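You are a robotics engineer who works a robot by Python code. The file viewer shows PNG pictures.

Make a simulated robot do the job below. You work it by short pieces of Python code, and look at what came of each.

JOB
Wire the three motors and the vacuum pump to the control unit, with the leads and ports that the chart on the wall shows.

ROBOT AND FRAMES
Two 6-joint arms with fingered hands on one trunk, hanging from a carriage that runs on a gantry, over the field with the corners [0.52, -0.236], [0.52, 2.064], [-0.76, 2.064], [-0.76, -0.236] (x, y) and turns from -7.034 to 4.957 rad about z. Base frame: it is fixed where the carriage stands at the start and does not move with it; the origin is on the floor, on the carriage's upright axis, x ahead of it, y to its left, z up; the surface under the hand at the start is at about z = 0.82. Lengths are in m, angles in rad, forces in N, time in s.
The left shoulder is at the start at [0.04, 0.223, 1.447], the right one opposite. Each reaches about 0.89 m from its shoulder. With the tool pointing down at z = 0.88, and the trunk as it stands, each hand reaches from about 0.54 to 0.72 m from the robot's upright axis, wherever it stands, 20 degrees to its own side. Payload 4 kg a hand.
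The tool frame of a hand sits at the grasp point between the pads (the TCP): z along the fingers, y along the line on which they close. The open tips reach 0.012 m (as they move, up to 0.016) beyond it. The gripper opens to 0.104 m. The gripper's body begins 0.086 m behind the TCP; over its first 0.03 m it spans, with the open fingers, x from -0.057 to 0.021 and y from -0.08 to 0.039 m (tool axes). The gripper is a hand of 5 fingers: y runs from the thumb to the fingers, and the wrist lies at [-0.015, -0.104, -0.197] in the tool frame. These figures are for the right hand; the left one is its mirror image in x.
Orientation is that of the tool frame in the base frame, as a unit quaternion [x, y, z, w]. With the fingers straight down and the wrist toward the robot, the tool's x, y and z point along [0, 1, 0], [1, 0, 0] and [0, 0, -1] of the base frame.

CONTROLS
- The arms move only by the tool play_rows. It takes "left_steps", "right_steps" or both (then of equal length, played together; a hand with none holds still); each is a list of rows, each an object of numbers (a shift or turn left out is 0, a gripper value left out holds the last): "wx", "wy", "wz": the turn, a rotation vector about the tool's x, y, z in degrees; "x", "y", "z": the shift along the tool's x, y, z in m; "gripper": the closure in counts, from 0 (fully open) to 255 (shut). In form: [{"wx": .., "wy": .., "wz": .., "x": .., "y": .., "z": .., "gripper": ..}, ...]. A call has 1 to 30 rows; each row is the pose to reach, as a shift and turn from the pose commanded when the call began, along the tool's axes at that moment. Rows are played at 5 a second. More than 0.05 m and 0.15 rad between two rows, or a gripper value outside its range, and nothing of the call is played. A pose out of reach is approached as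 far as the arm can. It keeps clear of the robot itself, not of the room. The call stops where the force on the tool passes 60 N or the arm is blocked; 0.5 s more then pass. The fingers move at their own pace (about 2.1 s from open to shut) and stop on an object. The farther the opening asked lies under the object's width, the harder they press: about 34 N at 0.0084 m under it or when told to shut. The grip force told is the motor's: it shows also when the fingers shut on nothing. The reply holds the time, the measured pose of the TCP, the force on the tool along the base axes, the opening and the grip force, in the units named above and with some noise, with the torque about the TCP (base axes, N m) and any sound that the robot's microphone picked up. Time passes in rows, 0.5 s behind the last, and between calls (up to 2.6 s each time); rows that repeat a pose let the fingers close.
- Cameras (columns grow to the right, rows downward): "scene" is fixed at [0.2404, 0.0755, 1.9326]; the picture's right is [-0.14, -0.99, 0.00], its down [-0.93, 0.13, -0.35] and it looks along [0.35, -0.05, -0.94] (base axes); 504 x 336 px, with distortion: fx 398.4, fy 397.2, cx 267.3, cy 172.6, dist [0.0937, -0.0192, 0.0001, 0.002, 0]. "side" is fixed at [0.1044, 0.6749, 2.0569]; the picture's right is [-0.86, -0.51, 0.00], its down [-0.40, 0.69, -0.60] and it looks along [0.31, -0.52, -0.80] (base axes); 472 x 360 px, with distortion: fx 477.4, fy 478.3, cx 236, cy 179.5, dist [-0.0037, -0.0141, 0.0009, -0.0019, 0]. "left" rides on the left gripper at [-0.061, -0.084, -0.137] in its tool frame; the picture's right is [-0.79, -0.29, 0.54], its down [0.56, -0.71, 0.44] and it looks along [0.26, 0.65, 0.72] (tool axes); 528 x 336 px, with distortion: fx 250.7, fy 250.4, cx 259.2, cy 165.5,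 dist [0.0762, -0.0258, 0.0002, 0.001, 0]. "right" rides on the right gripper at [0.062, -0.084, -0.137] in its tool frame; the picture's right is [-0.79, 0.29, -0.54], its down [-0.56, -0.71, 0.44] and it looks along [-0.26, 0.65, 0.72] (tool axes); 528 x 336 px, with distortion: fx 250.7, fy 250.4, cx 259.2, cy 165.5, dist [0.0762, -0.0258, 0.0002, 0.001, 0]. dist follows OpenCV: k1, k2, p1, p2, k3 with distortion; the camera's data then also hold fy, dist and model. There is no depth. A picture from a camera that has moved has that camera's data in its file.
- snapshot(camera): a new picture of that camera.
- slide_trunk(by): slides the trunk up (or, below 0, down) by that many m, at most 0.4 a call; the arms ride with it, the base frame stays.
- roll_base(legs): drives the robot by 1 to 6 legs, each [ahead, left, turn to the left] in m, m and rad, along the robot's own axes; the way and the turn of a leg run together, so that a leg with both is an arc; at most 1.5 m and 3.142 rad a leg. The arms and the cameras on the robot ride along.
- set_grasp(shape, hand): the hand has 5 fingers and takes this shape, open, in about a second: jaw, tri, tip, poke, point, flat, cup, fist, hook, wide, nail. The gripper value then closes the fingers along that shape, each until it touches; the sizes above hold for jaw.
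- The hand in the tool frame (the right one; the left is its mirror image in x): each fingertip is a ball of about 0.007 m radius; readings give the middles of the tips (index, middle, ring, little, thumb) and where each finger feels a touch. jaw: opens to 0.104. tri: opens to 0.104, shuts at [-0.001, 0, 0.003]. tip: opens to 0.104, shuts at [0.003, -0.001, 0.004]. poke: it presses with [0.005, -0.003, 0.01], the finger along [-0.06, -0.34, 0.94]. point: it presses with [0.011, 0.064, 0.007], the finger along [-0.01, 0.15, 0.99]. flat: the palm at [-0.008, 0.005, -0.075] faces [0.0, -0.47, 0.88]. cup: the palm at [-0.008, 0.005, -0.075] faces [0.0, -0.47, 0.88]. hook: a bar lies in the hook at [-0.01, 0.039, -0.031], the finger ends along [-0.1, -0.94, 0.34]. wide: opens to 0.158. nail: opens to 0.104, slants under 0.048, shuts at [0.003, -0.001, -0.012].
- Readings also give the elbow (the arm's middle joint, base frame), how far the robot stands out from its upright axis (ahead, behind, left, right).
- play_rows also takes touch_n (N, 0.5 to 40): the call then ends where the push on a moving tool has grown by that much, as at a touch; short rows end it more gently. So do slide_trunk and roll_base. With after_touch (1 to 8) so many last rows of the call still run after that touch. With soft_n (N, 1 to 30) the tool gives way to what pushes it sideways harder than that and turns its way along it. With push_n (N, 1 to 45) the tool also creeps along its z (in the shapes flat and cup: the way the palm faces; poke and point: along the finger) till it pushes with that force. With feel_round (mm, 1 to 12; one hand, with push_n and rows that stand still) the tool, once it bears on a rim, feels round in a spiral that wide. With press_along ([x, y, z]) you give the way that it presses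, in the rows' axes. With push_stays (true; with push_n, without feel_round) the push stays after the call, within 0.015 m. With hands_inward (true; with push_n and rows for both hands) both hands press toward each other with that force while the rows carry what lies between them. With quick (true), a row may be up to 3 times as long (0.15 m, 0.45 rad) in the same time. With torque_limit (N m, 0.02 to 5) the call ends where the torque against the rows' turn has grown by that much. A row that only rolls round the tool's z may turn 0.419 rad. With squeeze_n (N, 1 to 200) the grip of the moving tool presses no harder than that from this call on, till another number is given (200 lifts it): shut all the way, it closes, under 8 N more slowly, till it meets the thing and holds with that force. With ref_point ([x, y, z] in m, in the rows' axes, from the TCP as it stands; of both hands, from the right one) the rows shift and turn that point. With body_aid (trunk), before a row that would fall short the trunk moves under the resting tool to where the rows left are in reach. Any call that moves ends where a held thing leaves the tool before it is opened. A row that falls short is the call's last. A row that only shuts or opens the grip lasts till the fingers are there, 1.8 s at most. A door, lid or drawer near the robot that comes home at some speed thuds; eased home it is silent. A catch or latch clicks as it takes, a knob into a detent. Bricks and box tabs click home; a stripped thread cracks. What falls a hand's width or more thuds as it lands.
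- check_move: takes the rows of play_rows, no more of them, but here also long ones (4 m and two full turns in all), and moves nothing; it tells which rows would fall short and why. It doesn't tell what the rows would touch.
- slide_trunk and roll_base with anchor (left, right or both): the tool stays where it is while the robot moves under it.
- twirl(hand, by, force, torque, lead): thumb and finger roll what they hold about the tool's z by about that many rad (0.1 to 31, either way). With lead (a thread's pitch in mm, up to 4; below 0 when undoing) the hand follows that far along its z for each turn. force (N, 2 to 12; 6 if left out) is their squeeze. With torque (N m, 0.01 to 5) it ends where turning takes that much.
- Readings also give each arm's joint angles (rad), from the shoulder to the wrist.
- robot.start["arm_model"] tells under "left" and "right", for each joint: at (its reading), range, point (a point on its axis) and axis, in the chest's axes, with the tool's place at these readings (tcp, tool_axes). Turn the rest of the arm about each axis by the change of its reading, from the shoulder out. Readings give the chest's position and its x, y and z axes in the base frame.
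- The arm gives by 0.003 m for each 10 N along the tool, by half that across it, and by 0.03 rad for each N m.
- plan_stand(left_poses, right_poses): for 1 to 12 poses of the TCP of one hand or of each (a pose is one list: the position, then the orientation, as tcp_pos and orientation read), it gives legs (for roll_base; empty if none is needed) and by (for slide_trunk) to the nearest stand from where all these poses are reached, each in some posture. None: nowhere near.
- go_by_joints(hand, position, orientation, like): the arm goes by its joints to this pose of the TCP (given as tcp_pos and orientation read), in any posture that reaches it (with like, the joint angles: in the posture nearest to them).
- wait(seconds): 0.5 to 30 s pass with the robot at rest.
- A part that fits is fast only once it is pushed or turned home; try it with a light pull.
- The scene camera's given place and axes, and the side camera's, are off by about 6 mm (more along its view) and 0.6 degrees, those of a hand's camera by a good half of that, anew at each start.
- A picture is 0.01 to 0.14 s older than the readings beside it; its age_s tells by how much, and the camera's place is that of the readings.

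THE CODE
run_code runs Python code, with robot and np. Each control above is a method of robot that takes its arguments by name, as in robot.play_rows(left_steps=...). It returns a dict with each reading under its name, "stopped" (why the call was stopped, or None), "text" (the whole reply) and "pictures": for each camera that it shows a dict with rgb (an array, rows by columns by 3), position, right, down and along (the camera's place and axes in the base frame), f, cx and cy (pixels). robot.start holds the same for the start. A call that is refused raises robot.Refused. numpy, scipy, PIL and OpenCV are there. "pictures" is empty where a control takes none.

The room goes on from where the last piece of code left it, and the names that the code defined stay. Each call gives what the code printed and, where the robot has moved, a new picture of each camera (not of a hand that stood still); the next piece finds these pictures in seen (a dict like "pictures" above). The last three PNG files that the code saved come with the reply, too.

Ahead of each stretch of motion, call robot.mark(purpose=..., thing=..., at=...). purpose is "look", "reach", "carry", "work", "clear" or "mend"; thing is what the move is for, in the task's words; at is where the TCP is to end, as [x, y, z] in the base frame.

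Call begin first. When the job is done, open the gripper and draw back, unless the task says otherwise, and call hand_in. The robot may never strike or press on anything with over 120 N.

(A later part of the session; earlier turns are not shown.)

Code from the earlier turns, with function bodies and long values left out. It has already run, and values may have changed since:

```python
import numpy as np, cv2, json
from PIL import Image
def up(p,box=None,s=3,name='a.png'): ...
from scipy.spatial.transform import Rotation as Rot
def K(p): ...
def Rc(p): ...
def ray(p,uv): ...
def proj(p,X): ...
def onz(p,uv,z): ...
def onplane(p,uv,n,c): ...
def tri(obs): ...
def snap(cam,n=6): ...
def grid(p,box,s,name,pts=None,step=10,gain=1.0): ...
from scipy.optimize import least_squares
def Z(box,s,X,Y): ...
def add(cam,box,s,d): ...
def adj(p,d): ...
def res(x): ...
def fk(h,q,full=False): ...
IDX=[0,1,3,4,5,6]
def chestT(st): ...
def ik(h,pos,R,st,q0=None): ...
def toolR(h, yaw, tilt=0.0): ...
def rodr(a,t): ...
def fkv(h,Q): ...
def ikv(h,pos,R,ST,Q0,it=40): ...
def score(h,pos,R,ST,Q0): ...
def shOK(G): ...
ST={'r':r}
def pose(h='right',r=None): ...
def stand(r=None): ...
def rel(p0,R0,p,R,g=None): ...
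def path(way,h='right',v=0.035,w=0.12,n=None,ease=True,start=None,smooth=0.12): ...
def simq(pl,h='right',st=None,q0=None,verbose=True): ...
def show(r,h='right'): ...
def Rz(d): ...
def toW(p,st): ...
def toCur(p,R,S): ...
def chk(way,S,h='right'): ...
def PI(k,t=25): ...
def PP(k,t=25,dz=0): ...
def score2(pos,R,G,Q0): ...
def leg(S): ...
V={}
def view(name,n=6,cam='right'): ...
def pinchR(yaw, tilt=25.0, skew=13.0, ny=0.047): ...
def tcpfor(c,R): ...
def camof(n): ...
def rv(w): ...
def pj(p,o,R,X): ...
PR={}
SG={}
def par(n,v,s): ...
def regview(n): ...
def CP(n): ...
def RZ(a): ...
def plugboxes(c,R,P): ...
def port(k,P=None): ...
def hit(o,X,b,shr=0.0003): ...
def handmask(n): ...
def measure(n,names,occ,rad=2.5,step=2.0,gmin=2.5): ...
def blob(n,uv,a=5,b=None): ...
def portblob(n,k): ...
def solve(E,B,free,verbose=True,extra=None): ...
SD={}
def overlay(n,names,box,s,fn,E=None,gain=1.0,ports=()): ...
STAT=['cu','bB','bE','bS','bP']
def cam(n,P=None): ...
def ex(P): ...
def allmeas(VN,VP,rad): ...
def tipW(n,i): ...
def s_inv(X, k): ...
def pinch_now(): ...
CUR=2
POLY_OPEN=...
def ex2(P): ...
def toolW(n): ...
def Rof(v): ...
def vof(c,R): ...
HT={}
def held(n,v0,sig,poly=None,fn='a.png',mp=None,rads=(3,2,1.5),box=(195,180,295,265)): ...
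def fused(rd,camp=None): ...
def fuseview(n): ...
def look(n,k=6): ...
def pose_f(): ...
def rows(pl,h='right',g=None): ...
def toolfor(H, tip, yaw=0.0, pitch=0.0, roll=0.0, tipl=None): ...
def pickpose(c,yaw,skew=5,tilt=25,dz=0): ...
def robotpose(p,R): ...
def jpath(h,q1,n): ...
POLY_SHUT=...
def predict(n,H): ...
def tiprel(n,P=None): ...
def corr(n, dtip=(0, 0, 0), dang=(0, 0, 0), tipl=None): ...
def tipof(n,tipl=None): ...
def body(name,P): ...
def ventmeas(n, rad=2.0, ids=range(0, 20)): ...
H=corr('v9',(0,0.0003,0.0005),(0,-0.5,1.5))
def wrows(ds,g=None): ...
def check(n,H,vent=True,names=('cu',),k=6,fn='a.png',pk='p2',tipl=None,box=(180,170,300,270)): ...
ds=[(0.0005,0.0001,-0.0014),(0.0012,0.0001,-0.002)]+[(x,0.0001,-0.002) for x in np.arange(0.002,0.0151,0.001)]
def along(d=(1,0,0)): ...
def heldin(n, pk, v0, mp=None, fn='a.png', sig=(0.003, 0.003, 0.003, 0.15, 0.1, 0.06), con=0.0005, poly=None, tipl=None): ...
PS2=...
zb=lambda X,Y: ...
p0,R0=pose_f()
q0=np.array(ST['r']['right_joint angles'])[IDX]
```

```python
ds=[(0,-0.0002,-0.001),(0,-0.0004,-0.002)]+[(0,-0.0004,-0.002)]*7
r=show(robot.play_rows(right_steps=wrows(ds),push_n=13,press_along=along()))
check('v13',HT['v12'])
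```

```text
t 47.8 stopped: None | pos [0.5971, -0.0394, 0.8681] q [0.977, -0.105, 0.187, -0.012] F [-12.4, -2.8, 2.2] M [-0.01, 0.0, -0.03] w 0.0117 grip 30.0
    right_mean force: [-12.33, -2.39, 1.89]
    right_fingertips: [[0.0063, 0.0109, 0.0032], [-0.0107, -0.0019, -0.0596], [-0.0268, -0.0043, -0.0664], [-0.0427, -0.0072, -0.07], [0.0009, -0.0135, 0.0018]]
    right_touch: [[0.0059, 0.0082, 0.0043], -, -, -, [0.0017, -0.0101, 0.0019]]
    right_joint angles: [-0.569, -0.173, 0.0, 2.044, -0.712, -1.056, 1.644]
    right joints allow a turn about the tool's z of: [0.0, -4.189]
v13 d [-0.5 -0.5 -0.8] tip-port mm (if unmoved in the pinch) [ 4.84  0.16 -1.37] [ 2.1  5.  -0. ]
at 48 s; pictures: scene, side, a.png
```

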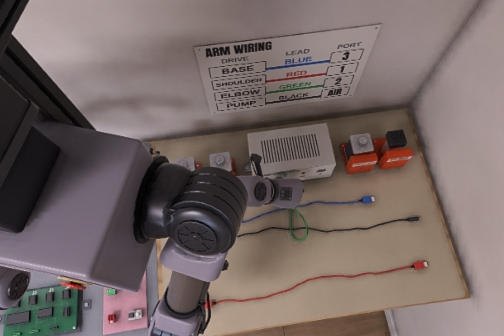

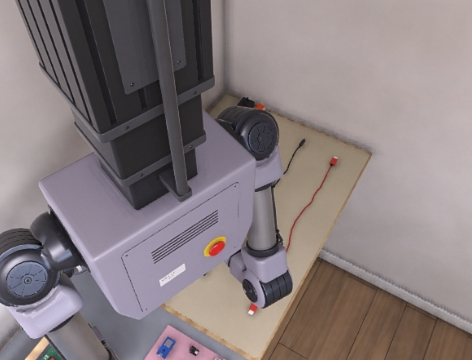

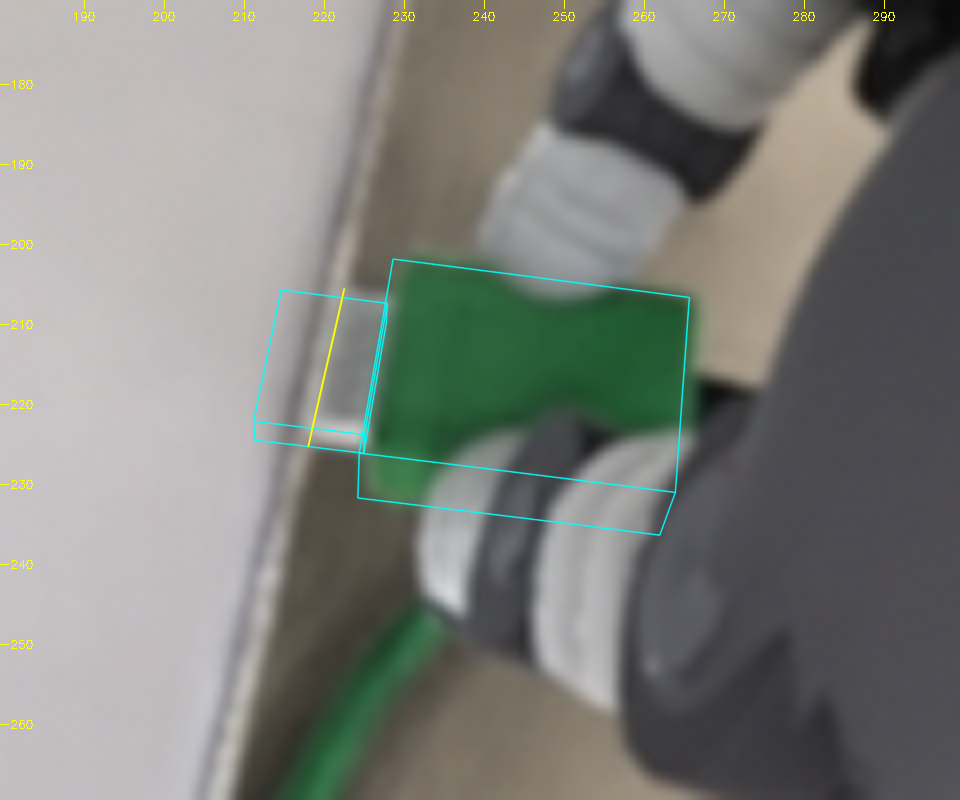

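```python
def about(pt,seq):
    # seq: (dx,dy,dz,yaw,pitch,roll) in world axes, turning about the point pt
    p0,R0=pose_f();pt=s_inv(pt,CUR);o=[]
    for s in seq:
        Q=Rof([0,0,0,*np.radians(s[3:6])]);o.append(rel(p0,R0,pt+Q@(p0-pt)+np.array(s[:3]),Q@R0))
    return o
seq=[(0,-0.0006*t,0,-1.5*t,-5.5*t,0) for t in (0.15,0.35,0.55,0.75,0.9,1,1,1,1,1)]
rr=about(port('p2')+[0.002,0,0],seq);print(robot.check_move(right_steps=rr)['text'].split('\n')[0])
r=show(robot.play_rows(right_steps=rr,push_n=14,press_along=along()))
check('v14',HT['v12'])
```

```text
every row is in reach
t 50.2 stopped: None | pos [0.6017, -0.0399, 0.8655] q [0.965, -0.116, 0.233, -0.019] F [-12.4, -0.6, 1.4] M [0.0, 0.03, 0.01] w 0.0117 grip 30.4
    right_mean force: [-10.87, -1.71, 0.98]
    right_fingertips: [[0.0063, 0.0109, 0.0032], [-0.0107, -0.0019, -0.0596], [-0.0268, -0.0043, -0.0664], [-0.0427, -0.0072, -0.07], [0.0002, -0.0144, 0.0019]]
    right_touch: [[0.0056, 0.0076, 0.0031], -, -, -, [0.0008, -0.01, 0.002]]
    right_joint angles: [-0.599, -0.155, 0.0, 2.03, -0.703, -0.965, 1.752]
    right joints allow a turn about the tool's z of: [1.396, -1.047]
    heard: snap
v14 d [-0.   0.4 -0.6] tip-port mm (if unmoved in the pinch) [ 9.87 -0.02 -0.98] [ 0.7 -0.5  0.1]
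at 50 s; pictures: scene, right, side, a.png
```

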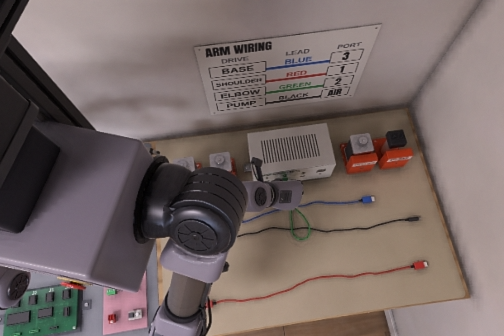

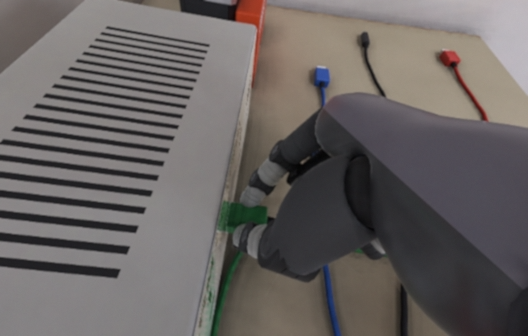

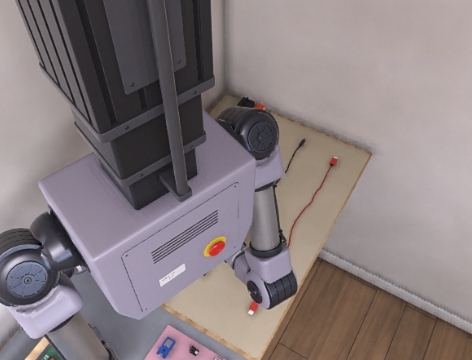

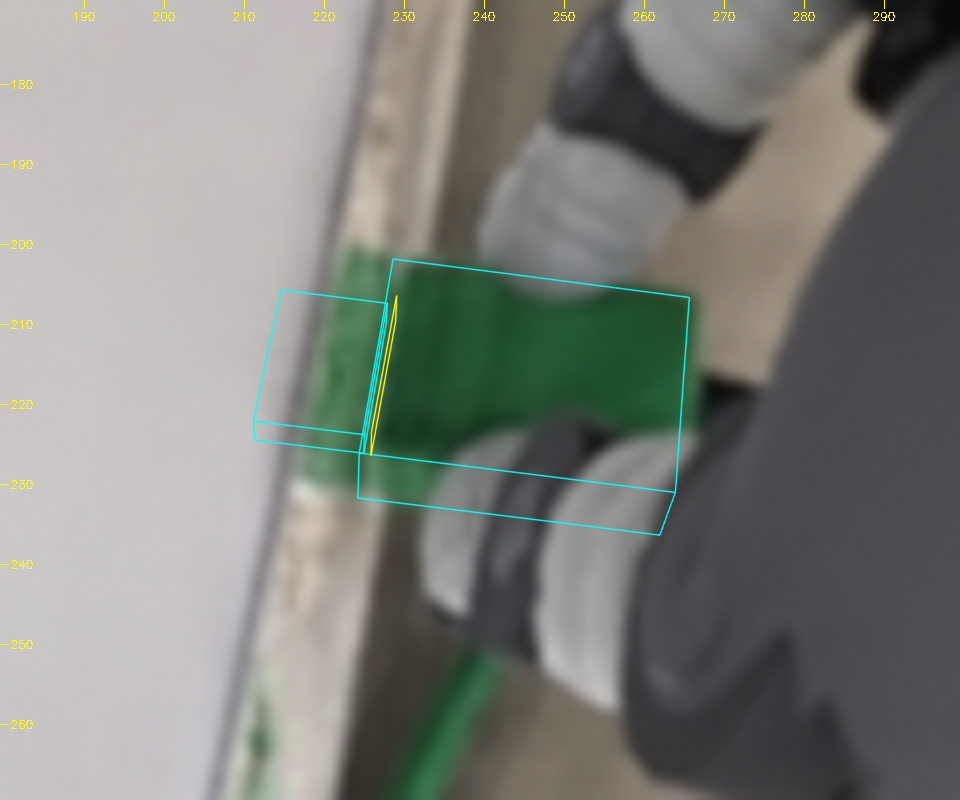

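```python
r=show(robot.play_rows(right_steps=[{} for _ in range(6)],push_n=3,press_along=along((-1,0,0))))
check('v15',HT['v12'])
```

```text
t 51.6 stopped: None | pos [0.5995, -0.0395, 0.8646] q [0.964, -0.114, 0.238, -0.018] F [4.3, -0.9, -2.4] M [-0.05, -0.01, 0.04] w 0.0118 grip 30.1
    right_mean force: [-0.18, -0.98, -2.11]
    right_fingertips: [[0.0063, 0.0109, 0.0032], [-0.0107, -0.0019, -0.0596], [-0.0268, -0.0043, -0.0664], [-0.0427, -0.0072, -0.07], [0.0022, -0.0146, 0.0017]]
    right_touch: [[0.0061, 0.0062, 0.0028], -, -, -, [0.0034, -0.0106, 0.003]]
    right_joint angles: [-0.618, -0.143, 0.0, 2.033, -0.7, -0.946, 1.77]
    right joints allow a turn about the tool's z of: [1.396, -1.396]
v15 d [-0.   0.2 -0.6] tip-port mm (if unmoved in the pinch) [ 7.43  0.3  -1.27] [ 0.8 -1.   0.1]
at 52 s; pictures: scene, side, a.png
```

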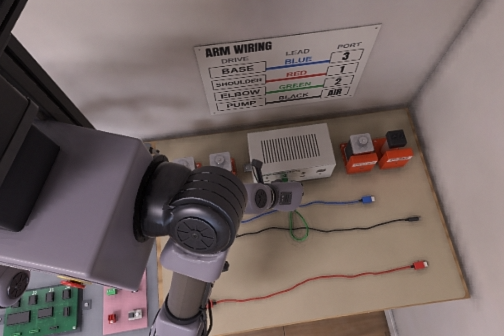

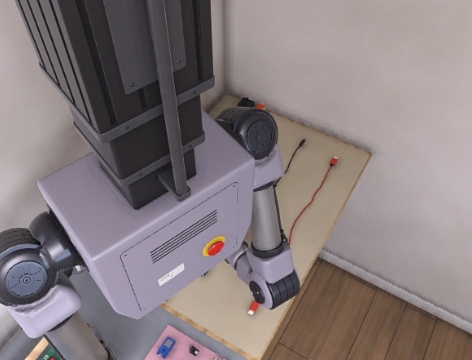

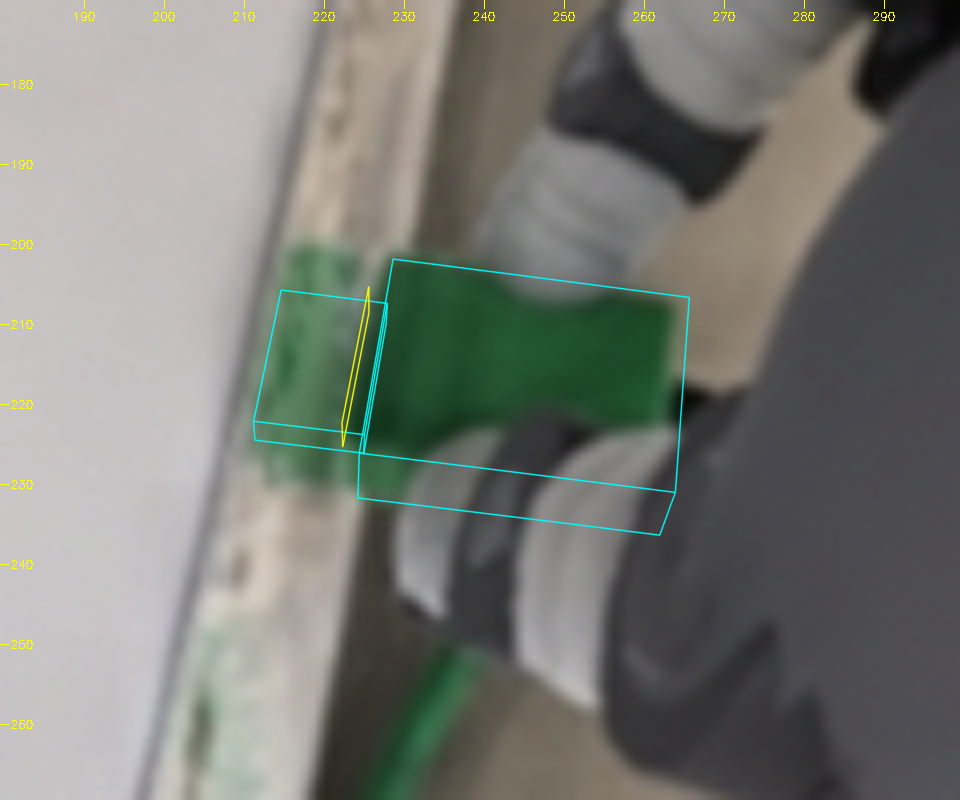

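```python
p,R=V['v0']['tcp'];q=CP('sd0')
for nm,uv,xt in [('ring low',Z((260,0),8,572,418),-0.0),('ring top',Z((260,0),8,572,212),-0.03),('heel',Z((260,0),8,530,440),0.01),('thumb root',Z((260,0),8,492,452),0.01),('palm front',Z((260,0),8,290,452),0.02),('thumb mcp',Z((260,0),8,515,540),0.0)]:
    print(nm,[(R.T@(onplane(q,uv,[0,1,0],p[1]+x)-p)).round(3).tolist() for x in (xt-0.015,xt,xt+0.015)])
ax=np.array([0,0.602,0.799]);wc=np.array([-0.015,-0.104,-0.197]);u1=np.array([1.,0,0]);u2=np.cross(ax,u1)
def ring(s,r): return np.array([wc+s*ax+r*(np.cos(t)*u1+np.sin(t)*u2) for t in np.linspace(0,2*np.pi,36)])
im=grid(V['sd0'],(260,0,390,110),8,None)
for s,r_,col in [(0.03,0.037,(0,255,255)),(0.05,0.037,(255,255,0)),(0.07,0.035,(255,0,255))]:
    uv=proj(q,ring(s,r_)@R.T+p);cv2.polylines(im,[((uv-[260,0]+.5)*8).astype(np.int32)],True,col,1)
Image.fromarray(im).save('a.png')
```

```text
ring low [[-0.015, -0.061, -0.099], [-0.0, -0.065, -0.111], [0.015, -0.07, -0.122]]
ring top [[-0.045, -0.039, -0.15], [-0.03, -0.043, -0.161], [-0.015, -0.048, -0.171]]
heel [[-0.005, -0.052, -0.093], [0.01, -0.056, -0.105], [0.025, -0.061, -0.117]]
thumb root [[-0.005, -0.04, -0.083], [0.01, -0.044, -0.096], [0.025, -0.049, -0.108]]
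palm front [[0.005, 0.026, -0.063], [0.02, 0.02, -0.076], [0.035, 0.014, -0.088]]
thumb mcp [[-0.015, -0.05, -0.044], [-0.0, -0.054, -0.057], [0.015, -0.059, -0.07]]
at 52 s; pictures: a.png
```

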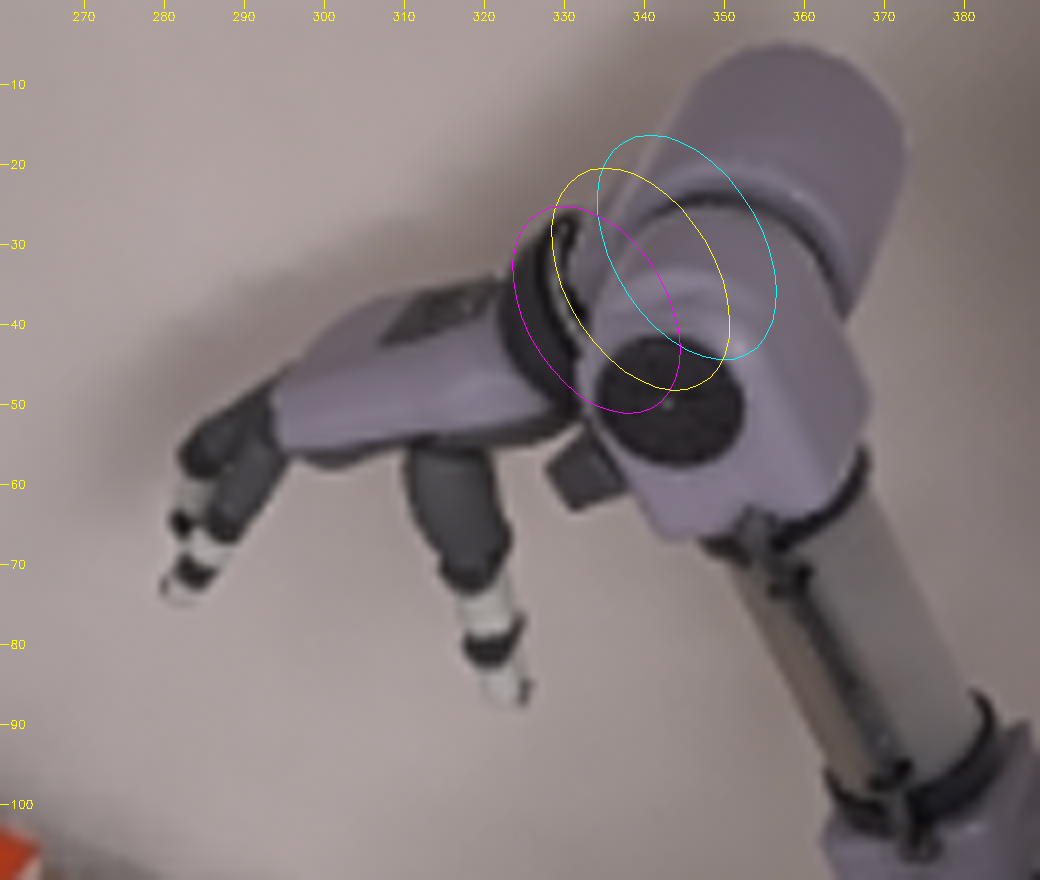

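```python
def bx(x0,x1,y0,y1,z1): return (np.array([x0,y0,0.]),np.array([x1,y1,z1]))
OB={'cu':bx(.6195,.748,-.1795,.0485,.9195),'S':bx(.6195,.645,-.301,-.229,.903),'Sm':bx(.646,.704,-.293,-.237,.922),'Ss':bx(.663,.687,-.277,-.253,.938),'P':bx(.6195,.645,-.401,-.329,.903),'Pm':bx(.65,.70,-.39,-.34,.95),
    'E':bx(.6195,.645,.099,.171,.903),'Em':bx(.646,.704,.107,.163,.922),'Es':bx(.663,.687,.123,.147,.938),'B':bx(.6195,.645,.199,.271,.903),'Bm':bx(.646,.704,.207,.263,.922),'Bs':bx(.663,.687,.223,.247,.938),
    'wallR':bx(-2,2,-2,-.4815,3),'wallB':bx(.827,2,-2,2,3),'wedge':bx(.548,.682,.524,.85,.95)}
def dist(X,r):
    out={}
    for k,(a,b) in OB.items():
        d=np.linalg.norm(np.maximum(0,np.maximum(a-X,X-b)),axis=1)-r;out[k]=d.min()
    k=min(out,key=out.get);return k,round(out[k],3)
HP=np.vstack([ring(s,0.037) for s in np.arange(-0.11,0.081,0.01)])
def clear(p,R,Pw=None):
    o={'wrist':dist(HP@R.T+p,0),'cam':dist((np.array([[.062,-.085,-.138],[.068,-.10,-.155]]))@R.T+p,0.016),
       'thumb':dist(np.array([[0,-.03,-.018],[0,-.038,-.045],[0,-.034,-.07],[0,-.03,-.09]])@R.T+p,np.array([.011,.016,.017,.017])),
       'fing':dist(np.array([[x,y,z] for x in (.012,-.01,-.03,-.047) for y,z in((.03,-.04),(.03,-.07))])@R.T+p,0.012)}
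    if Pw is not None:
        f=Pw[3]+np.linspace(0,1,8)[:,None]*((Pw[4]-Pw[3])@(a:=fkaxis(Pw))*a);o['fore']=dist(f,np.r_[[.042]*6,.055,.055])
    return o
def fkaxis(Pw):
    d=Pw[3]-Pw[2];return d/np.linalg.norm(d)
def fkaxis(Pw):
    # forearm axis: from joint 4 toward the wrist, less the sideways offset
    d=Pw[4]-Pw[3];e=Pw[3]-Pw[2];e/=np.linalg.norm(e);return e
for tilt in (15,20,25):
    for sk in (0,6,12):
        p,R=pickpose(s_inv(np.r_[PR['gblR'][:2],0],CUR)+[0,0.003,0],-90,sk,tilt)
        Q,e,m,Pw=ikv('right',p,R,stand(),[0.1,0.1,1.2,-0.5,-1.2,2.6]);print(tilt,sk,Q.round(2),e.round(4),Pw[0,4].round(3),clear(p,R,Pw[0]))
p,R=V['v6']['tcp'];print('green grasp had',clear(p,R))
```

```text
15 0 [[-0.02  0.42  1.44 -0.04 -1.88  2.76]] [0.] [ 0.627 -0.192  1.022] {'wrist': ('cu', np.float64(0.025)), 'cam': ('Ss', np.float64(0.054)), 'thumb': ('S', np.float64(0.035)), 'fing': ('S', np.float64(0.107)), 'fore': ('cu', np.float64(-0.029))}
15 6 [[ 0.02  0.42  1.4   0.   -1.92  2.84]] [0.] [ 0.634 -0.202  1.022] {'wrist': ('cu', np.float64(0.025)), 'cam': ('Sm', np.float64(0.057)), 'thumb': ('S', np.float64(0.034)), 'fing': ('cu', np.float64(0.102)), 'fore': ('cu', np.float64(-0.028))}
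15 12 [[ 0.05  0.43  1.36  0.05 -1.95  2.93]] [0.] [ 0.64  -0.213  1.022] {'wrist': ('cu', np.float64(0.027)), 'cam': ('Pm', np.float64(0.055)), 'thumb': ('S', np.float64(0.033)), 'fing': ('cu', np.float64(0.094)), 'fore': ('cu', np.float64(-0.026))}
20 0 [[-0.04  0.38  1.44 -0.14 -1.84  2.8 ]] [0.] [ 0.627 -0.175  1.016] {'wrist': ('cu', np.float64(0.017)), 'cam': ('Ss', np.float64(0.055)), 'thumb': ('S', np.float64(0.035)), 'fing': ('S', np.float64(0.107)), 'fore': ('cu', np.float64(-0.036))}
20 6 [[-0.    0.39  1.4  -0.1  -1.89  2.88]] [0.] [ 0.636 -0.186  1.016] {'wrist': ('cu', np.float64(0.015)), 'cam': ('Ss', np.float64(0.056)), 'thumb': ('S', np.float64(0.033)), 'fing': ('cu', np.float64(0.101)), 'fore': ('cu', np.float64(-0.038))}
20 12 [[ 0.04  0.39  1.36 -0.05 -1.93  2.96]] [0.] [ 0.643 -0.197  1.016] {'wrist': ('cu', np.float64(0.016)), 'cam': ('Ss', np.float64(0.057)), 'thumb': ('S', np.float64(0.032)), 'fing': ('cu', np.float64(0.093)), 'fore': ('cu', np.float64(-0.036))}
25 0 [[-0.06  0.35  1.44 -0.24 -1.8   2.85]] [0.] [ 0.626 -0.159  1.007] {'wrist': ('cu', np.float64(0.011)), 'cam': ('Ss', np.float64(0.055)), 'thumb': ('S', np.float64(0.036)), 'fing': ('S', np.float64(0.107)), 'fore': ('cu', np.float64(-0.039))}
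25 6 [[-0.01  0.35  1.39 -0.2  -1.85  2.93]] [0.] [ 0.637 -0.17   1.007] {'wrist': ('cu', np.float64(0.007)), 'cam': ('Ss', np.float64(0.055)), 'thumb': ('S', np.float64(0.033)), 'fing': ('cu', np.float64(0.101)), 'fore': ('cu', np.float64(-0.048))}
25 12 [[ 0.03  0.35  1.35 -0.16 -1.9   3.  ]] [0.0001] [ 0.646 -0.181  1.007] {'wrist': ('cu', np.float64(0.005)), 'cam': ('Ss', np.float64(0.055)), 'thumb': ('S', np.float64(0.031)), 'fing': ('cu', np.float64(0.092)), 'fore': ('cu', np.float64(-0.047))}
green grasp had {'wrist': ('Pm', np.float64(0.0)), 'cam': ('Pm', np.float64(0.039)), 'thumb': ('P', np.float64(0.016)), 'fing': ('wallR', np.float64(0.059))}
at 52 s; pictures: none, as the robot has not moved
```

```python
def clear(p,R,q=None,S=None):
    o={'wrist':dist(HP@R.T+p,0),'cam':dist((np.array([[.062,-.085,-.138],[.068,-.10,-.155]]))@R.T+p,0.016),
       'thumb':dist(np.array([[0,-.03,-.018],[0,-.038,-.045],[0,-.034,-.07],[0,-.03,-.09]])@R.T+p,np.array([.011,.016,.017,.017])),
       'fing':dist(np.array([[x,y,z] for x in (.012,-.01,-.03,-.047) for y,z in((.03,-.04),(.03,-.07))])@R.T+p,0.012)}
    if q is not None:
        S=stand() if S is None else S;_,_,Ps,As=fkv('right',np.array([q]));Rb=RZ(S[2]);Ps=Ps[0]@Rb.T+S[[0,1,3]];a=Rb@As[0,3]
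        f=Ps[3]+np.linspace(0,1,8)[:,None]*((Ps[4]-Ps[3])@a)*a;o['fore']=dist(np.vstack([f,Ps[2]]),np.r_[[.04]*6,.052,.052,.06])
    return o
def pathclear(pl,o,skip=0):
    best={}
    for (p,R),a in list(zip(pl,o))[skip:]:
        for k,v in clear(p,R,a[0]).items():
            if k not in best or v[1]<best[k][1]: best[k]=(v[0],float(v[1]))
    print('clearance',best)
def go(pl,g=None,**kw):
    o=simq(pl);pathclear(pl,o);rr=rows(pl,g=g)
    c=robot.check_move(right_steps=rr)['text'].split('\n')[0]
    if 'short' in c: print('NOT MOVED:',c);return None
    return show(robot.play_rows(right_steps=rr,**kw))
def gpt(k,back=0.0025):
    x,y,a=PR['g'+k];return s_inv([x-back*np.cos(a),y-back*np.sin(a),0.8285],CUR),np.degrees(a)
g,yw=gpt('blR');hov=pickpose(g,yw,3,22,0.035)
print(clear(*pickpose(g,yw,3,22),ikv('right',*pickpose(g,yw,3,22),stand(),[0,0.35,1.4,-.2,-1.8,2.85])[0][0]))
p0,R0=pose_f()
robot.mark(purpose="clear",thing="green lead's right plug",at=(p0+[-0.02,0,0.03]).round(4).tolist())
r=show(robot.play_rows(right_steps=[{'gripper':178}]))
p0,R0=pose_f()
pl=path([(p0+[-0.02,-0.003,0.03],R0),pickpose([0.535,-0.17],-50,5,24,0.065),hov],v=0.025,w=0.11,start=(p0,R0))
robot.mark(purpose="reach",thing="blue lead's right plug",at=pickpose(g,yw,3,22)[0].round(4).tolist())
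r=go(pl)
if r:
    look('v16');overlay('v16',['gblR','GblR'],(170,150,320,290),7,'a.png',gain=1.3)
```

```text
{'wrist': ('cu', np.float64(0.013)), 'cam': ('Ss', np.float64(0.055)), 'thumb': ('S', np.float64(0.034)), 'fing': ('cu', np.float64(0.105)), 'fore': ('cu', np.float64(0.009))}
t 54.2 stopped: None | pos [0.5999, -0.0396, 0.8646] q [0.965, -0.115, 0.236, -0.019] F [0.3, -0.2, -0.3] M [0.0, 0.01, 0.0] w 0.033 grip 0.1
    right_mean force: [0.17, -0.16, 0.05]
    right_fingertips: [[0.0072, 0.0221, 0.0041], [-0.0105, -0.0043, -0.0476], [-0.0263, -0.0066, -0.0565], [-0.0424, -0.0098, -0.0619], [-0.0001, -0.0235, 0.0025]]
    right_joint angles: [-0.614, -0.147, 0.0, 2.033, -0.7, -0.951, 1.766]
    right joints allow a turn about the tool's z of: [1.396, -1.047]
right 17 rows; max err 0.0000 min margin 0.05 end q [-0.05  0.41  1.55 -0.12 -1.96  2.85] joints min y -0.190 max x 0.631 min z 1.005 elbow [0.37 0.   1.07] wrist [ 0.63 -0.17  1.05]
clearance {'wrist': ('cu', 0.044), 'cam': ('Ss', 0.082), 'thumb': ('cu', 0.014), 'fing': ('cu', 0.026), 'fore': ('cu', 0.044)}
t 58.0 stopped: None | pos [0.5294, -0.2596, 0.8656] q [-0.678, 0.709, -0.15, -0.122] F [0.7, 0.6, 0.8] M [0.04, -0.01, 0.0] w 0.033 grip 0.1
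    right_fingertips: [[0.0072, 0.0221, 0.0041], [-0.0096, -0.0043, -0.0471], [-0.0252, -0.0069, -0.0547], [-0.0424, -0.0098, -0.0619], [-0.0001, -0.0235, 0.0025]]
    right_joint angles: [-0.059, 0.417, 0.0, 1.553, -0.115, -1.955, 2.857]
    right joints allow a turn about the tool's z of: [0.0, -2.967]
at 58 s; pictures: scene, right, side, a.png
```

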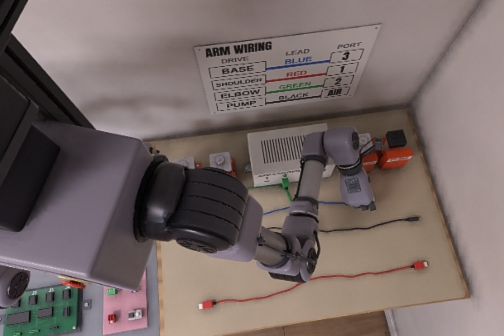

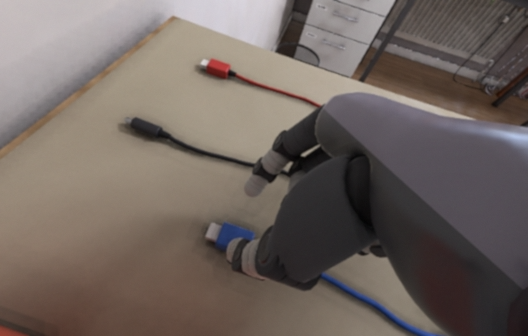

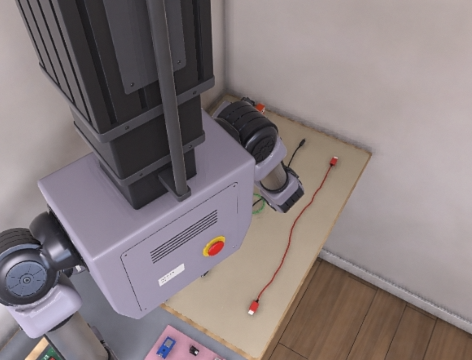

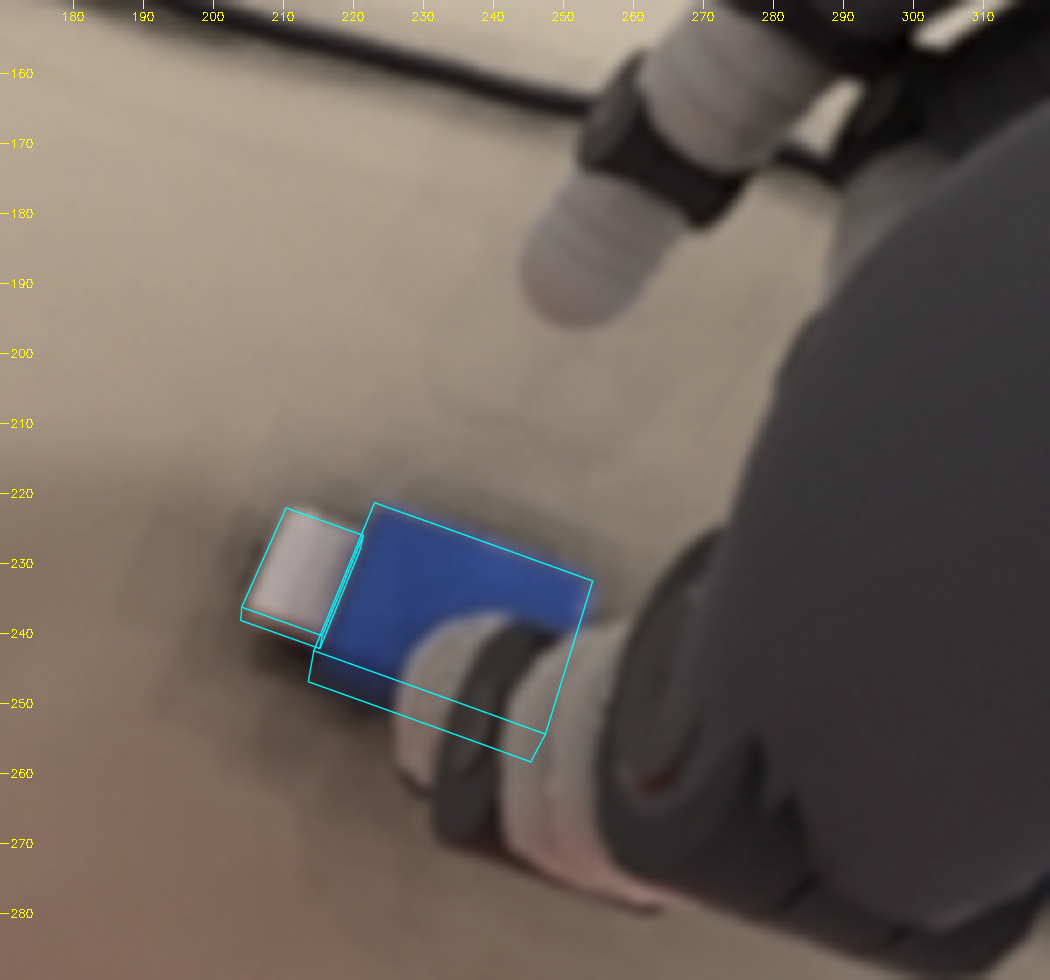

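```python
def refit(n,k,rad=(2.5,1.5),poly=None):
    V[n]['poly']=POLY_OPEN if poly is None else poly;SG['g'+k]=(PR['g'+k].copy(),np.array([.005,.005,.15]))
    for a in rad:
        E=measure(n,['g'+k,'G'+k],['g'+k,'G'+k],a,step=1.5);solve(E,[],['g'+k],verbose=False)
    print(k,PR['g'+k][:2],np.degrees(PR['g'+k][2]).round(1));return E
def descend(g,yw,sk,tilt,h0=0.012,gr=None):
    P_=lambda dz:pickpose(g,yw,sk,tilt,dz)
    pl=path([P_(h0),P_(0.004)],v=0.006,w=0.04,ease=False,smooth=0.05,start=pose_f())+[P_(z) for z in (0.003,0.002,0.001,0,-0.001,-0.002,-0.003,-0.004)]
    r=go(pl,g=gr,touch_n=1.5);print('tips',pinch_now(),'aim',g);return r
refit('v16','blR');g,yw=gpt('blR',0.003)
r=descend(g,yw,4,22)
look('v17');refit('v17','blR');a=overlay('v17',['gblR','GblR'],(195,170,295,270),7,None,gain=1.5)
i_,t_=pinch_now()
if max(i_[2],t_[2])<0.8305:
    r=show(robot.play_rows(right_steps=[{'gripper':255}],squeeze_n=14));look('v18')
    b=overlay('v18',['gblR','GblR'],(195,170,295,270),7,None,gain=1.5);a=np.hstack([a,b])
Image.fromarray(a).save('a.png')
```

```text
blR [ 0.5322 -0.266 ] -90.5
right 14 rows; max err 0.0000 min margin 0.06 end q [-0.01  0.37  1.39 -0.15 -1.85  2.88] joints min y -0.191 max x 0.633 min z 0.966 elbow [0.38 0.01 1.06] wrist [ 0.63 -0.18  1.01]
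clearance {'wrist': ('cu', 0.011), 'cam': ('Ss', 0.053), 'thumb': ('S', 0.034), 'fing': ('cu', 0.103), 'fore': ('cu', 0.006)}
t 61.2 stopped: stopped in row 13 (right hand): the force on the tool changed by as much as was asked; the commanded pose now lies on the row's line, as far along as the tool got | pos [0.5332, -0.2585, 0.8311] q [-0.673, 0.714, -0.149, -0.122] F [0.4, -0.2, 0.5] M [-0.02, 0.01, 0.0] w 0.033 grip 0.1
    right_fingertips: [[0.0072, 0.0221, 0.0041], [-0.0096, -0.0043, -0.0471], [-0.0252, -0.0069, -0.0547], [-0.0424, -0.0098, -0.0619], [-0.0001, -0.0235, 0.0025]]
    right_touch: [-, -, -, -, [-0.0064, -0.0258, 0.011]]
    right_joint angles: [-0.023, 0.37, 0.0, 1.419, -0.157, -1.862, 2.876]
    right joints allow a turn about the tool's z of: [0.0, -2.967]
    stopped in row 13 (right hand): the force on the tool changed by as much as was asked; the commanded pose now lies on the row's line, as far along as the tool got
tips (array([ 0.5108, -0.2656,  0.8289]), array([ 0.5567, -0.2605,  0.8299])) aim [ 0.5329 -0.2632  0.8285]
blR [ 0.5318 -0.2662] -89.5
t 62.5 stopped: None | pos [0.5323, -0.2577, 0.8322] q [-0.673, 0.714, -0.149, -0.122] F [-0.4, -1.2, 0.6] M [0.02, -0.05, -0.02] w 0.0144 grip 6.6
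    right_mean force: [0.47, -0.16, 1.18]
    right_fingertips: [[0.007, 0.0134, 0.0046], [-0.01, -0.004, -0.049], [-0.0256, -0.0072, -0.0571], [-0.0419, -0.0097, -0.0643], [-0.0006, -0.0138, 0.0029]]
    right_touch: [[0.0055, 0.009, 0.0039], -, -, -, [-0.001, -0.0097, 0.0042]]
    right_joint angles: [-0.026, 0.372, 0.0, 1.422, -0.155, -1.862, 2.876]
    right joints allow a turn about the tool's z of: [0.0, -2.967]
at 62 s; pictures: scene, right, side, a.png
```

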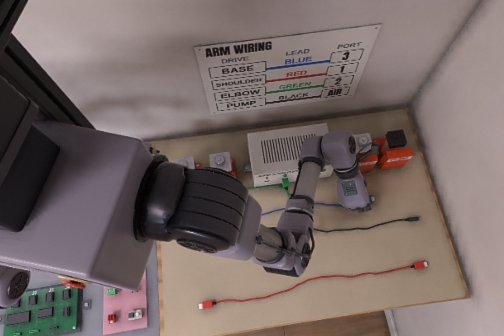

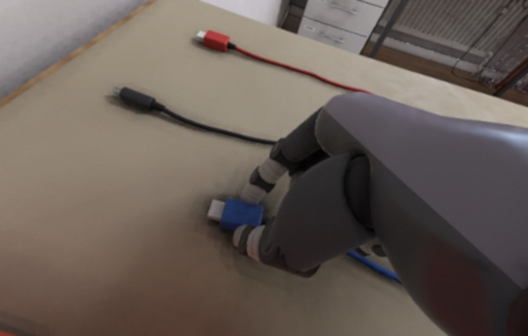

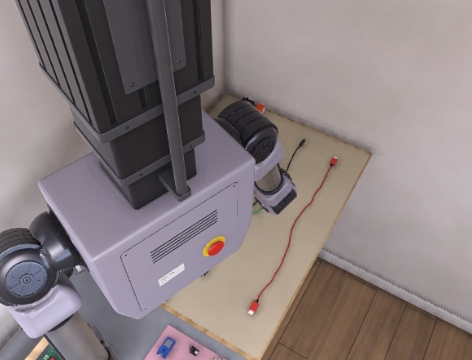

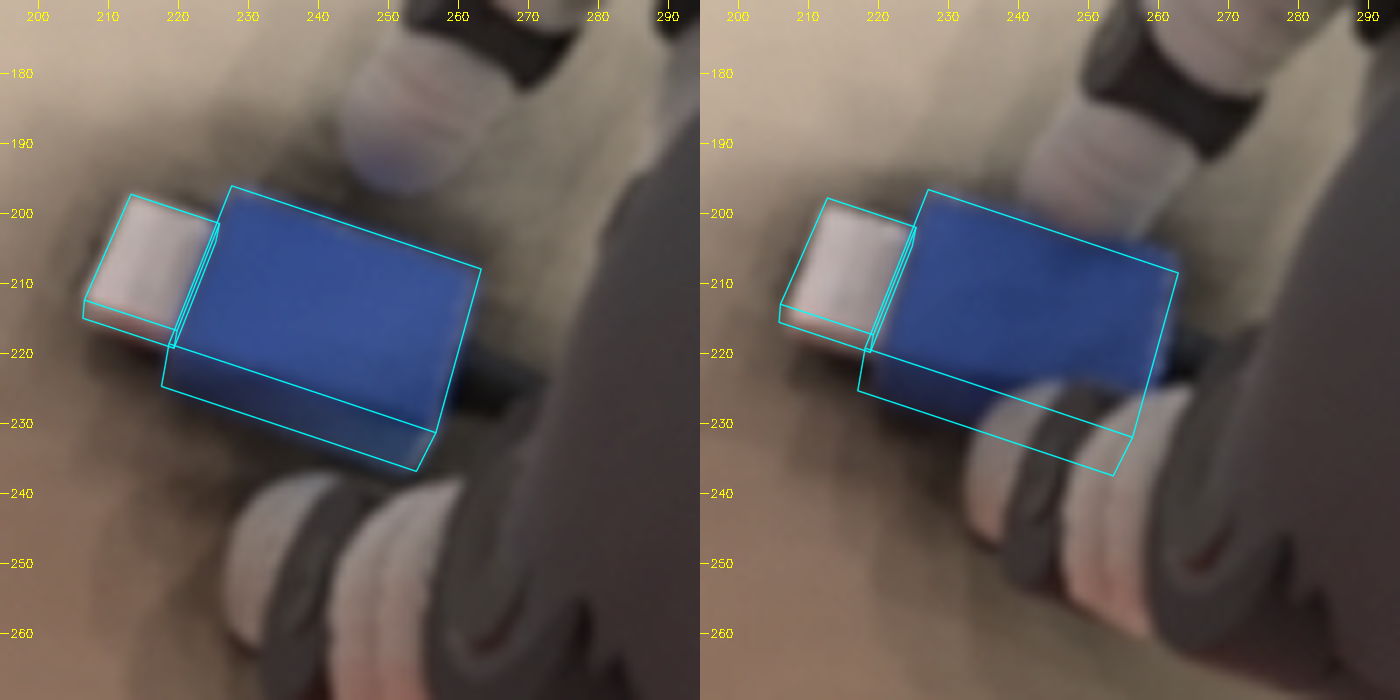

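```python
PS3=[[(237,197),(244,178),(252,160),(330,88),(528,110),(528,336),(400,336),(370,275),(310,298),(235,258),(227,244),(229,231),(238,223),(248,221),(259,222),(272,215),(278,205),(278,190),(263,197),(257,208),(241,205)]]
def ontable(n,k,poly=PS3,dy=0.08):
    x,y,a=PR['g'+k];E=held(n,[x,y,PR['tab'][0]+PR['plug'][2]/2,a+dy,0,0],[.004,.004,.0003,.2,.015,.03],poly=poly,fn='b.png',rads=(3,3,2,1.5));print('tips',(tiprel(n)*1e3).round(1).tolist())
ontable('v18','blR')
H=HT['v18'];p0,R0=pose_f()
tg=toolfor(H,port('p3')+[-0.04,0,0.001],0,-1.5)
pl=path([(p0+[-0.003,0.002,0.04],R0),toolfor(H,[0.555,-0.18,0.882],-35),tg],v=0.022,w=0.1,start=(p0,R0))
robot.mark(purpose="carry",thing="blue lead's right plug to port 3",at=tg[0].round(4).tolist())
r=go(pl)
if r:
    look('v19',10);held('v19',predict('v19',H),[.002,.002,.0015,.1,.05,.05],poly=PS3,rads=(3,3,2,1.5));print('tips',(tiprel('v19')*1e3).round(1).tolist())
```

```text
n 63 rms 0.425
held centre [ 0.531  -0.2658  0.8262] yaw,pitch,roll [-85.2   0.3   0.8] sd [0.24 0.09 0.29] [0.8 0.8 1.3] in tool [0.0052 0.0003 0.0082] [ 0.9133 -0.135   0.3844]
tips [[-1.5, -13.2, 3.5], [-5.4, 14.8, 3.1]]
right 19 rows; max err 0.0000 min margin 0.06 end q [-0.72  0.16  2.06 -0.56 -0.95  1.87] joints min y -0.189 max x 0.632 min z 0.979 elbow [0.2  0.15 1.11] wrist [0.47 0.02 1.04]
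clearance {'wrist': ('cu', 0.02), 'cam': ('Ss', 0.063), 'thumb': ('S', 0.035), 'fing': ('cu', 0.067), 'fore': ('cu', 0.018)}
t 66.8 stopped: None | pos [0.5534, -0.0907, 0.8646] q [0.976, -0.075, 0.206, -0.003] F [0.8, -0.6, 0.6] M [0.03, 0.0, 0.02] w 0.0145 grip 6.4
    right_fingertips: [[0.0072, 0.0137, 0.0037], [-0.0094, -0.0019, -0.0592], [-0.0269, -0.0037, -0.0656], [-0.0429, -0.0066, -0.071], [0.0003, -0.014, 0.0038]]
    right_touch: [[0.0058, 0.0089, 0.0046], -, -, -, [0.0027, -0.0086, 0.0021]]
    right_joint angles: [-0.707, 0.147, 0.0, 2.053, -0.565, -0.972, 1.854]
    right joints allow a turn about the tool's z of: [1.396, -1.222]
n 65 rms 0.465
held centre [ 0.5611 -0.0915  0.8585] yaw,pitch,roll [ 3.1 -3.   1.2] sd [0.1  0.4  0.76] [0.8 1.2 2.3] in tool [0.0053 0.0003 0.0084] [ 0.9141 -0.1999  0.3529]
tips [[-2.6, -13.2, 4.9], [-3.3, 15.3, 2.5]]
at 70 s; pictures: scene, right, side, b.png, a.png
```

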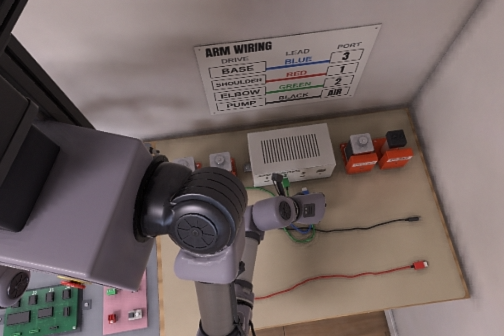

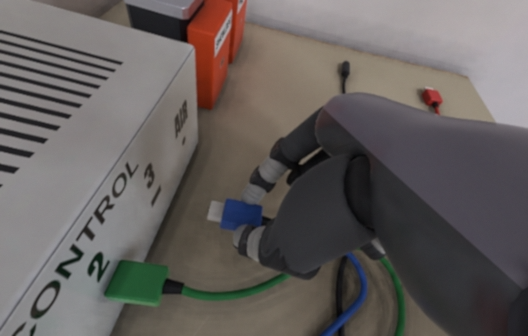

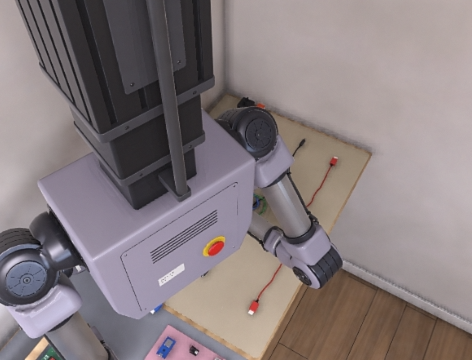

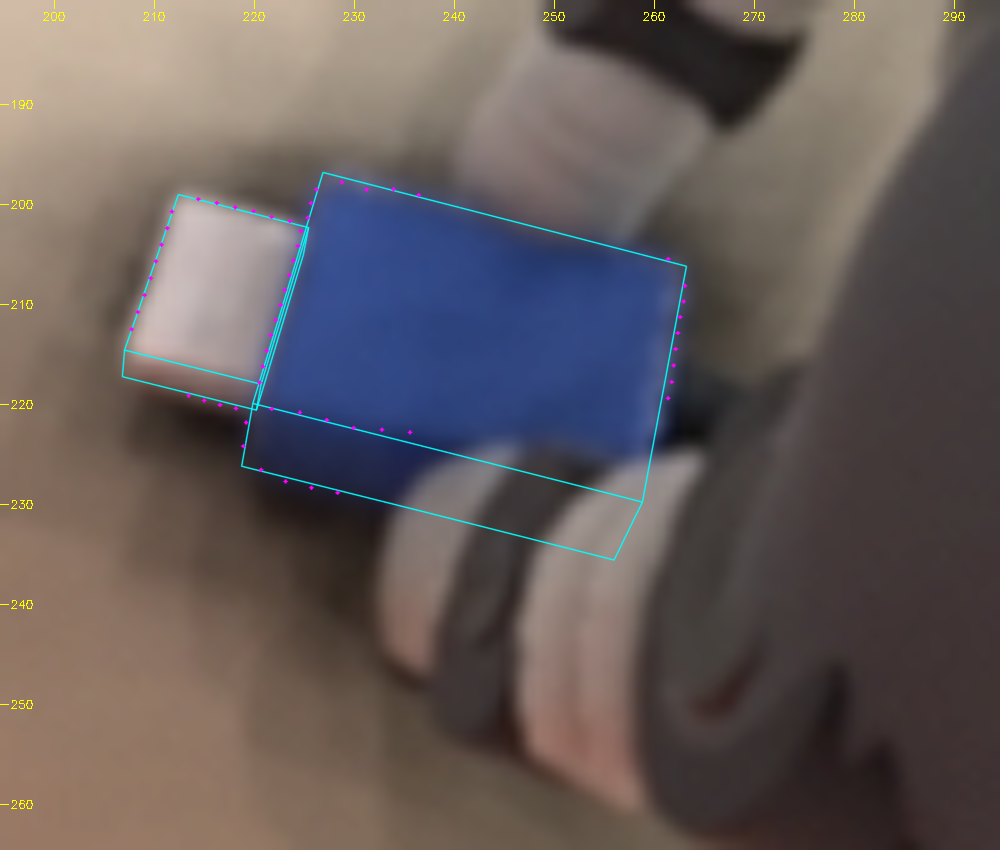

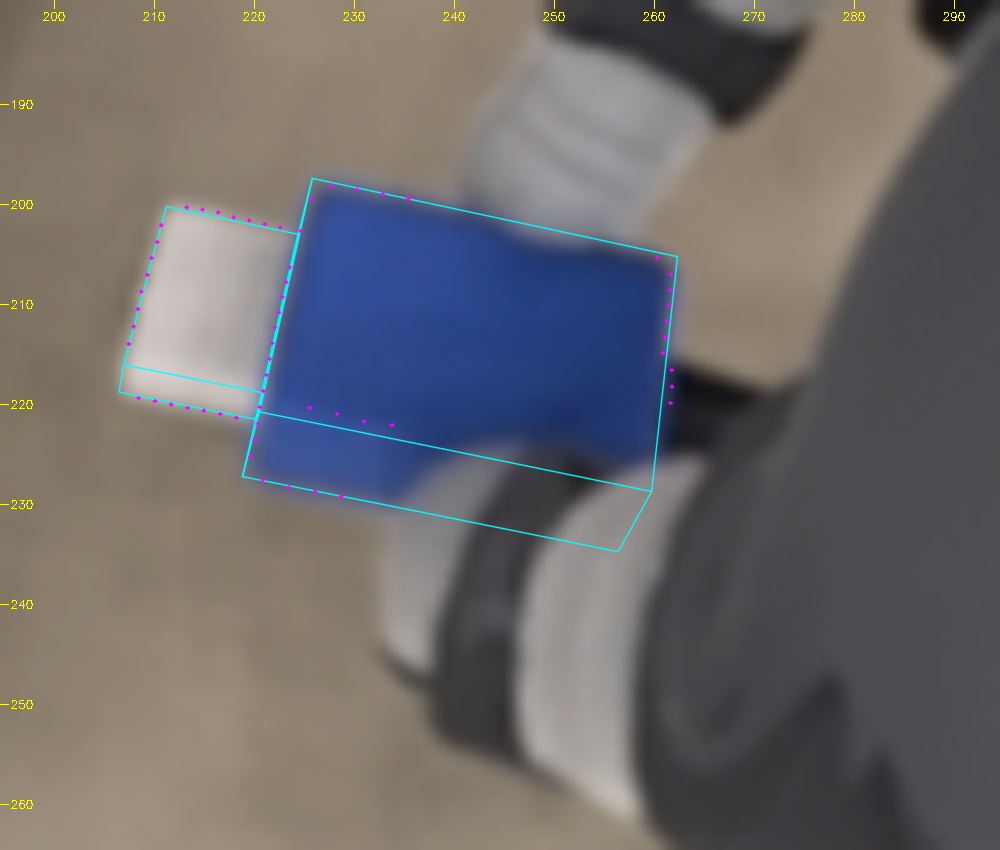

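```python
def locate(n,names=('cu',),vent=True,ports=(),extra_poly=()):
    keep=V[n].get('poly');V[n]['poly']=[POLY_SHUT[0],[(195,190),(268,190),(268,240),(195,240)]]+list(extra_poly)
    for it in range(2):
        E=measure(n,list(names),STAT,2.0 if it==0 else 1.5)+(ventmeas(n) if vent else []);B=[(n,k,portblob(n,k)[0]) for k in ports]
        solve(E,B,['d_'+n],verbose=False)
    if keep is None: del V[n]['poly']
    else: V[n]['poly']=keep
    print(n,'d mm',(PR['d_'+n][:3]*1e3).round(1),'sd',(SD['d_'+n][:3]*1e3).round(2),'port resid',[(k,(pj(V[n],*cam(n),port(k)[None])[0]-uv).round(2).tolist()) for _,k,uv in B]);return E
def mixH(a,b,w):
    return (a[0]*(1-w)+b[0]*w,Rot.from_matrix([a[1],b[1]]).mean([1-w,w]).as_matrix())
def report(n,H,pk,tipl=None):
    PR['h'+n]=predict(n,H);e=(tipof(n,tipl)-port(pk));print(n,'tip-port mm',(e*1e3).round(2),'ypr',np.degrees(PR['h'+n][3:]).round(1));return e
locate('v19',ports=['p3','pA'],extra_poly=[[(95,255),(200,255),(200,320),(95,320)]])
H=corr('v19',dang=(0,0.5,-0.5)) if False else HT['v19'];report('v19',H,'p3')
tg=toolfor(H,port('p3')+[-0.011,0,0],0,-1.5,0.5)
r=go(path([tg],v=0.01,w=0.04,start=pose_f()),squeeze_n=28)
look('v20',10);locate('v20',extra_poly=[[(130,255),(240,255),(240,336),(130,336)]])
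held('v20',predict('v20',H),[.0015,.0015,.001,.08,.03,.03],poly=PS3,rads=(2,1.5,1.5));print('tips',(tiprel('v20')*1e3).round(1).tolist());report('v20',HT['v20'],'p3')
overlay('v20',['cu'],(120,120,320,336),4,'b.png',ports=['p3'],gain=1.2);
```

```text
v19 d mm [-0.6  0.2 -0.3] sd [0.19 0.22 0.22] port resid [('p3', [-0.72, 0.04]), ('pA', [-0.65, -0.14])]
v19 tip-port mm [-36.81   1.42   0.47] ypr [ 3.1 -3.   1.2]
right 5 rows; max err 0.0000 min margin 0.45 end q [-0.6   0.05  2.02 -0.62 -1.06  1.79] joints min y -0.014 max x 0.522 min z 1.001 elbow [0.24 0.18 1.08] wrist [0.51 0.03 1.04]
clearance {'wrist': ('cu', 0.083), 'cam': ('cu', 0.083), 'thumb': ('cu', 0.03), 'fing': ('cu', 0.039), 'fore': ('cu', 0.079)}
t 71.3 stopped: None | pos [0.5772, -0.0893, 0.8637] q [0.976, -0.099, 0.195, 0.007] F [-0.1, -0.2, -0.3] M [0.0, 0.0, 0.0] w 0.0141 grip 12.0
    right_fingertips: [[0.0071, 0.0122, 0.0037], [-0.0094, -0.0019, -0.0592], [-0.0267, -0.0039, -0.0653], [-0.0429, -0.0066, -0.071], [-0.0011, -0.0129, 0.0033]]
    right_touch: [[0.006, 0.0087, 0.0045], -, -, -, [-0.0002, -0.0074, 0.0028]]
    right_joint angles: [-0.604, 0.059, 0.0, 2.025, -0.611, -1.054, 1.792]
    right joints allow a turn about the tool's z of: [1.396, -1.047]
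v20 d mm [ 0.2 -0.1 -0.4] sd [0.17 0.17 0.24] port resid []
n 65 rms 0.487
n 64 rms 0.479
held centre [ 0.5857 -0.0907  0.8582] yaw,pitch,roll [ 1.  -1.5  0.7] sd [0.09 0.37 0.65] [0.8 1.1 1.6] in tool [ 0.0054 -0.0002  0.0084] [ 0.911  -0.213   0.3531]
tips [[-2.7, -12.2, 5.0], [-5.0, 14.0, 2.6]]
v20 tip-port mm [-11.81   1.24  -0.21] ypr [ 1.  -1.5  0.7]
at 77 s; pictures: scene, right, side, a.png, b.png
```

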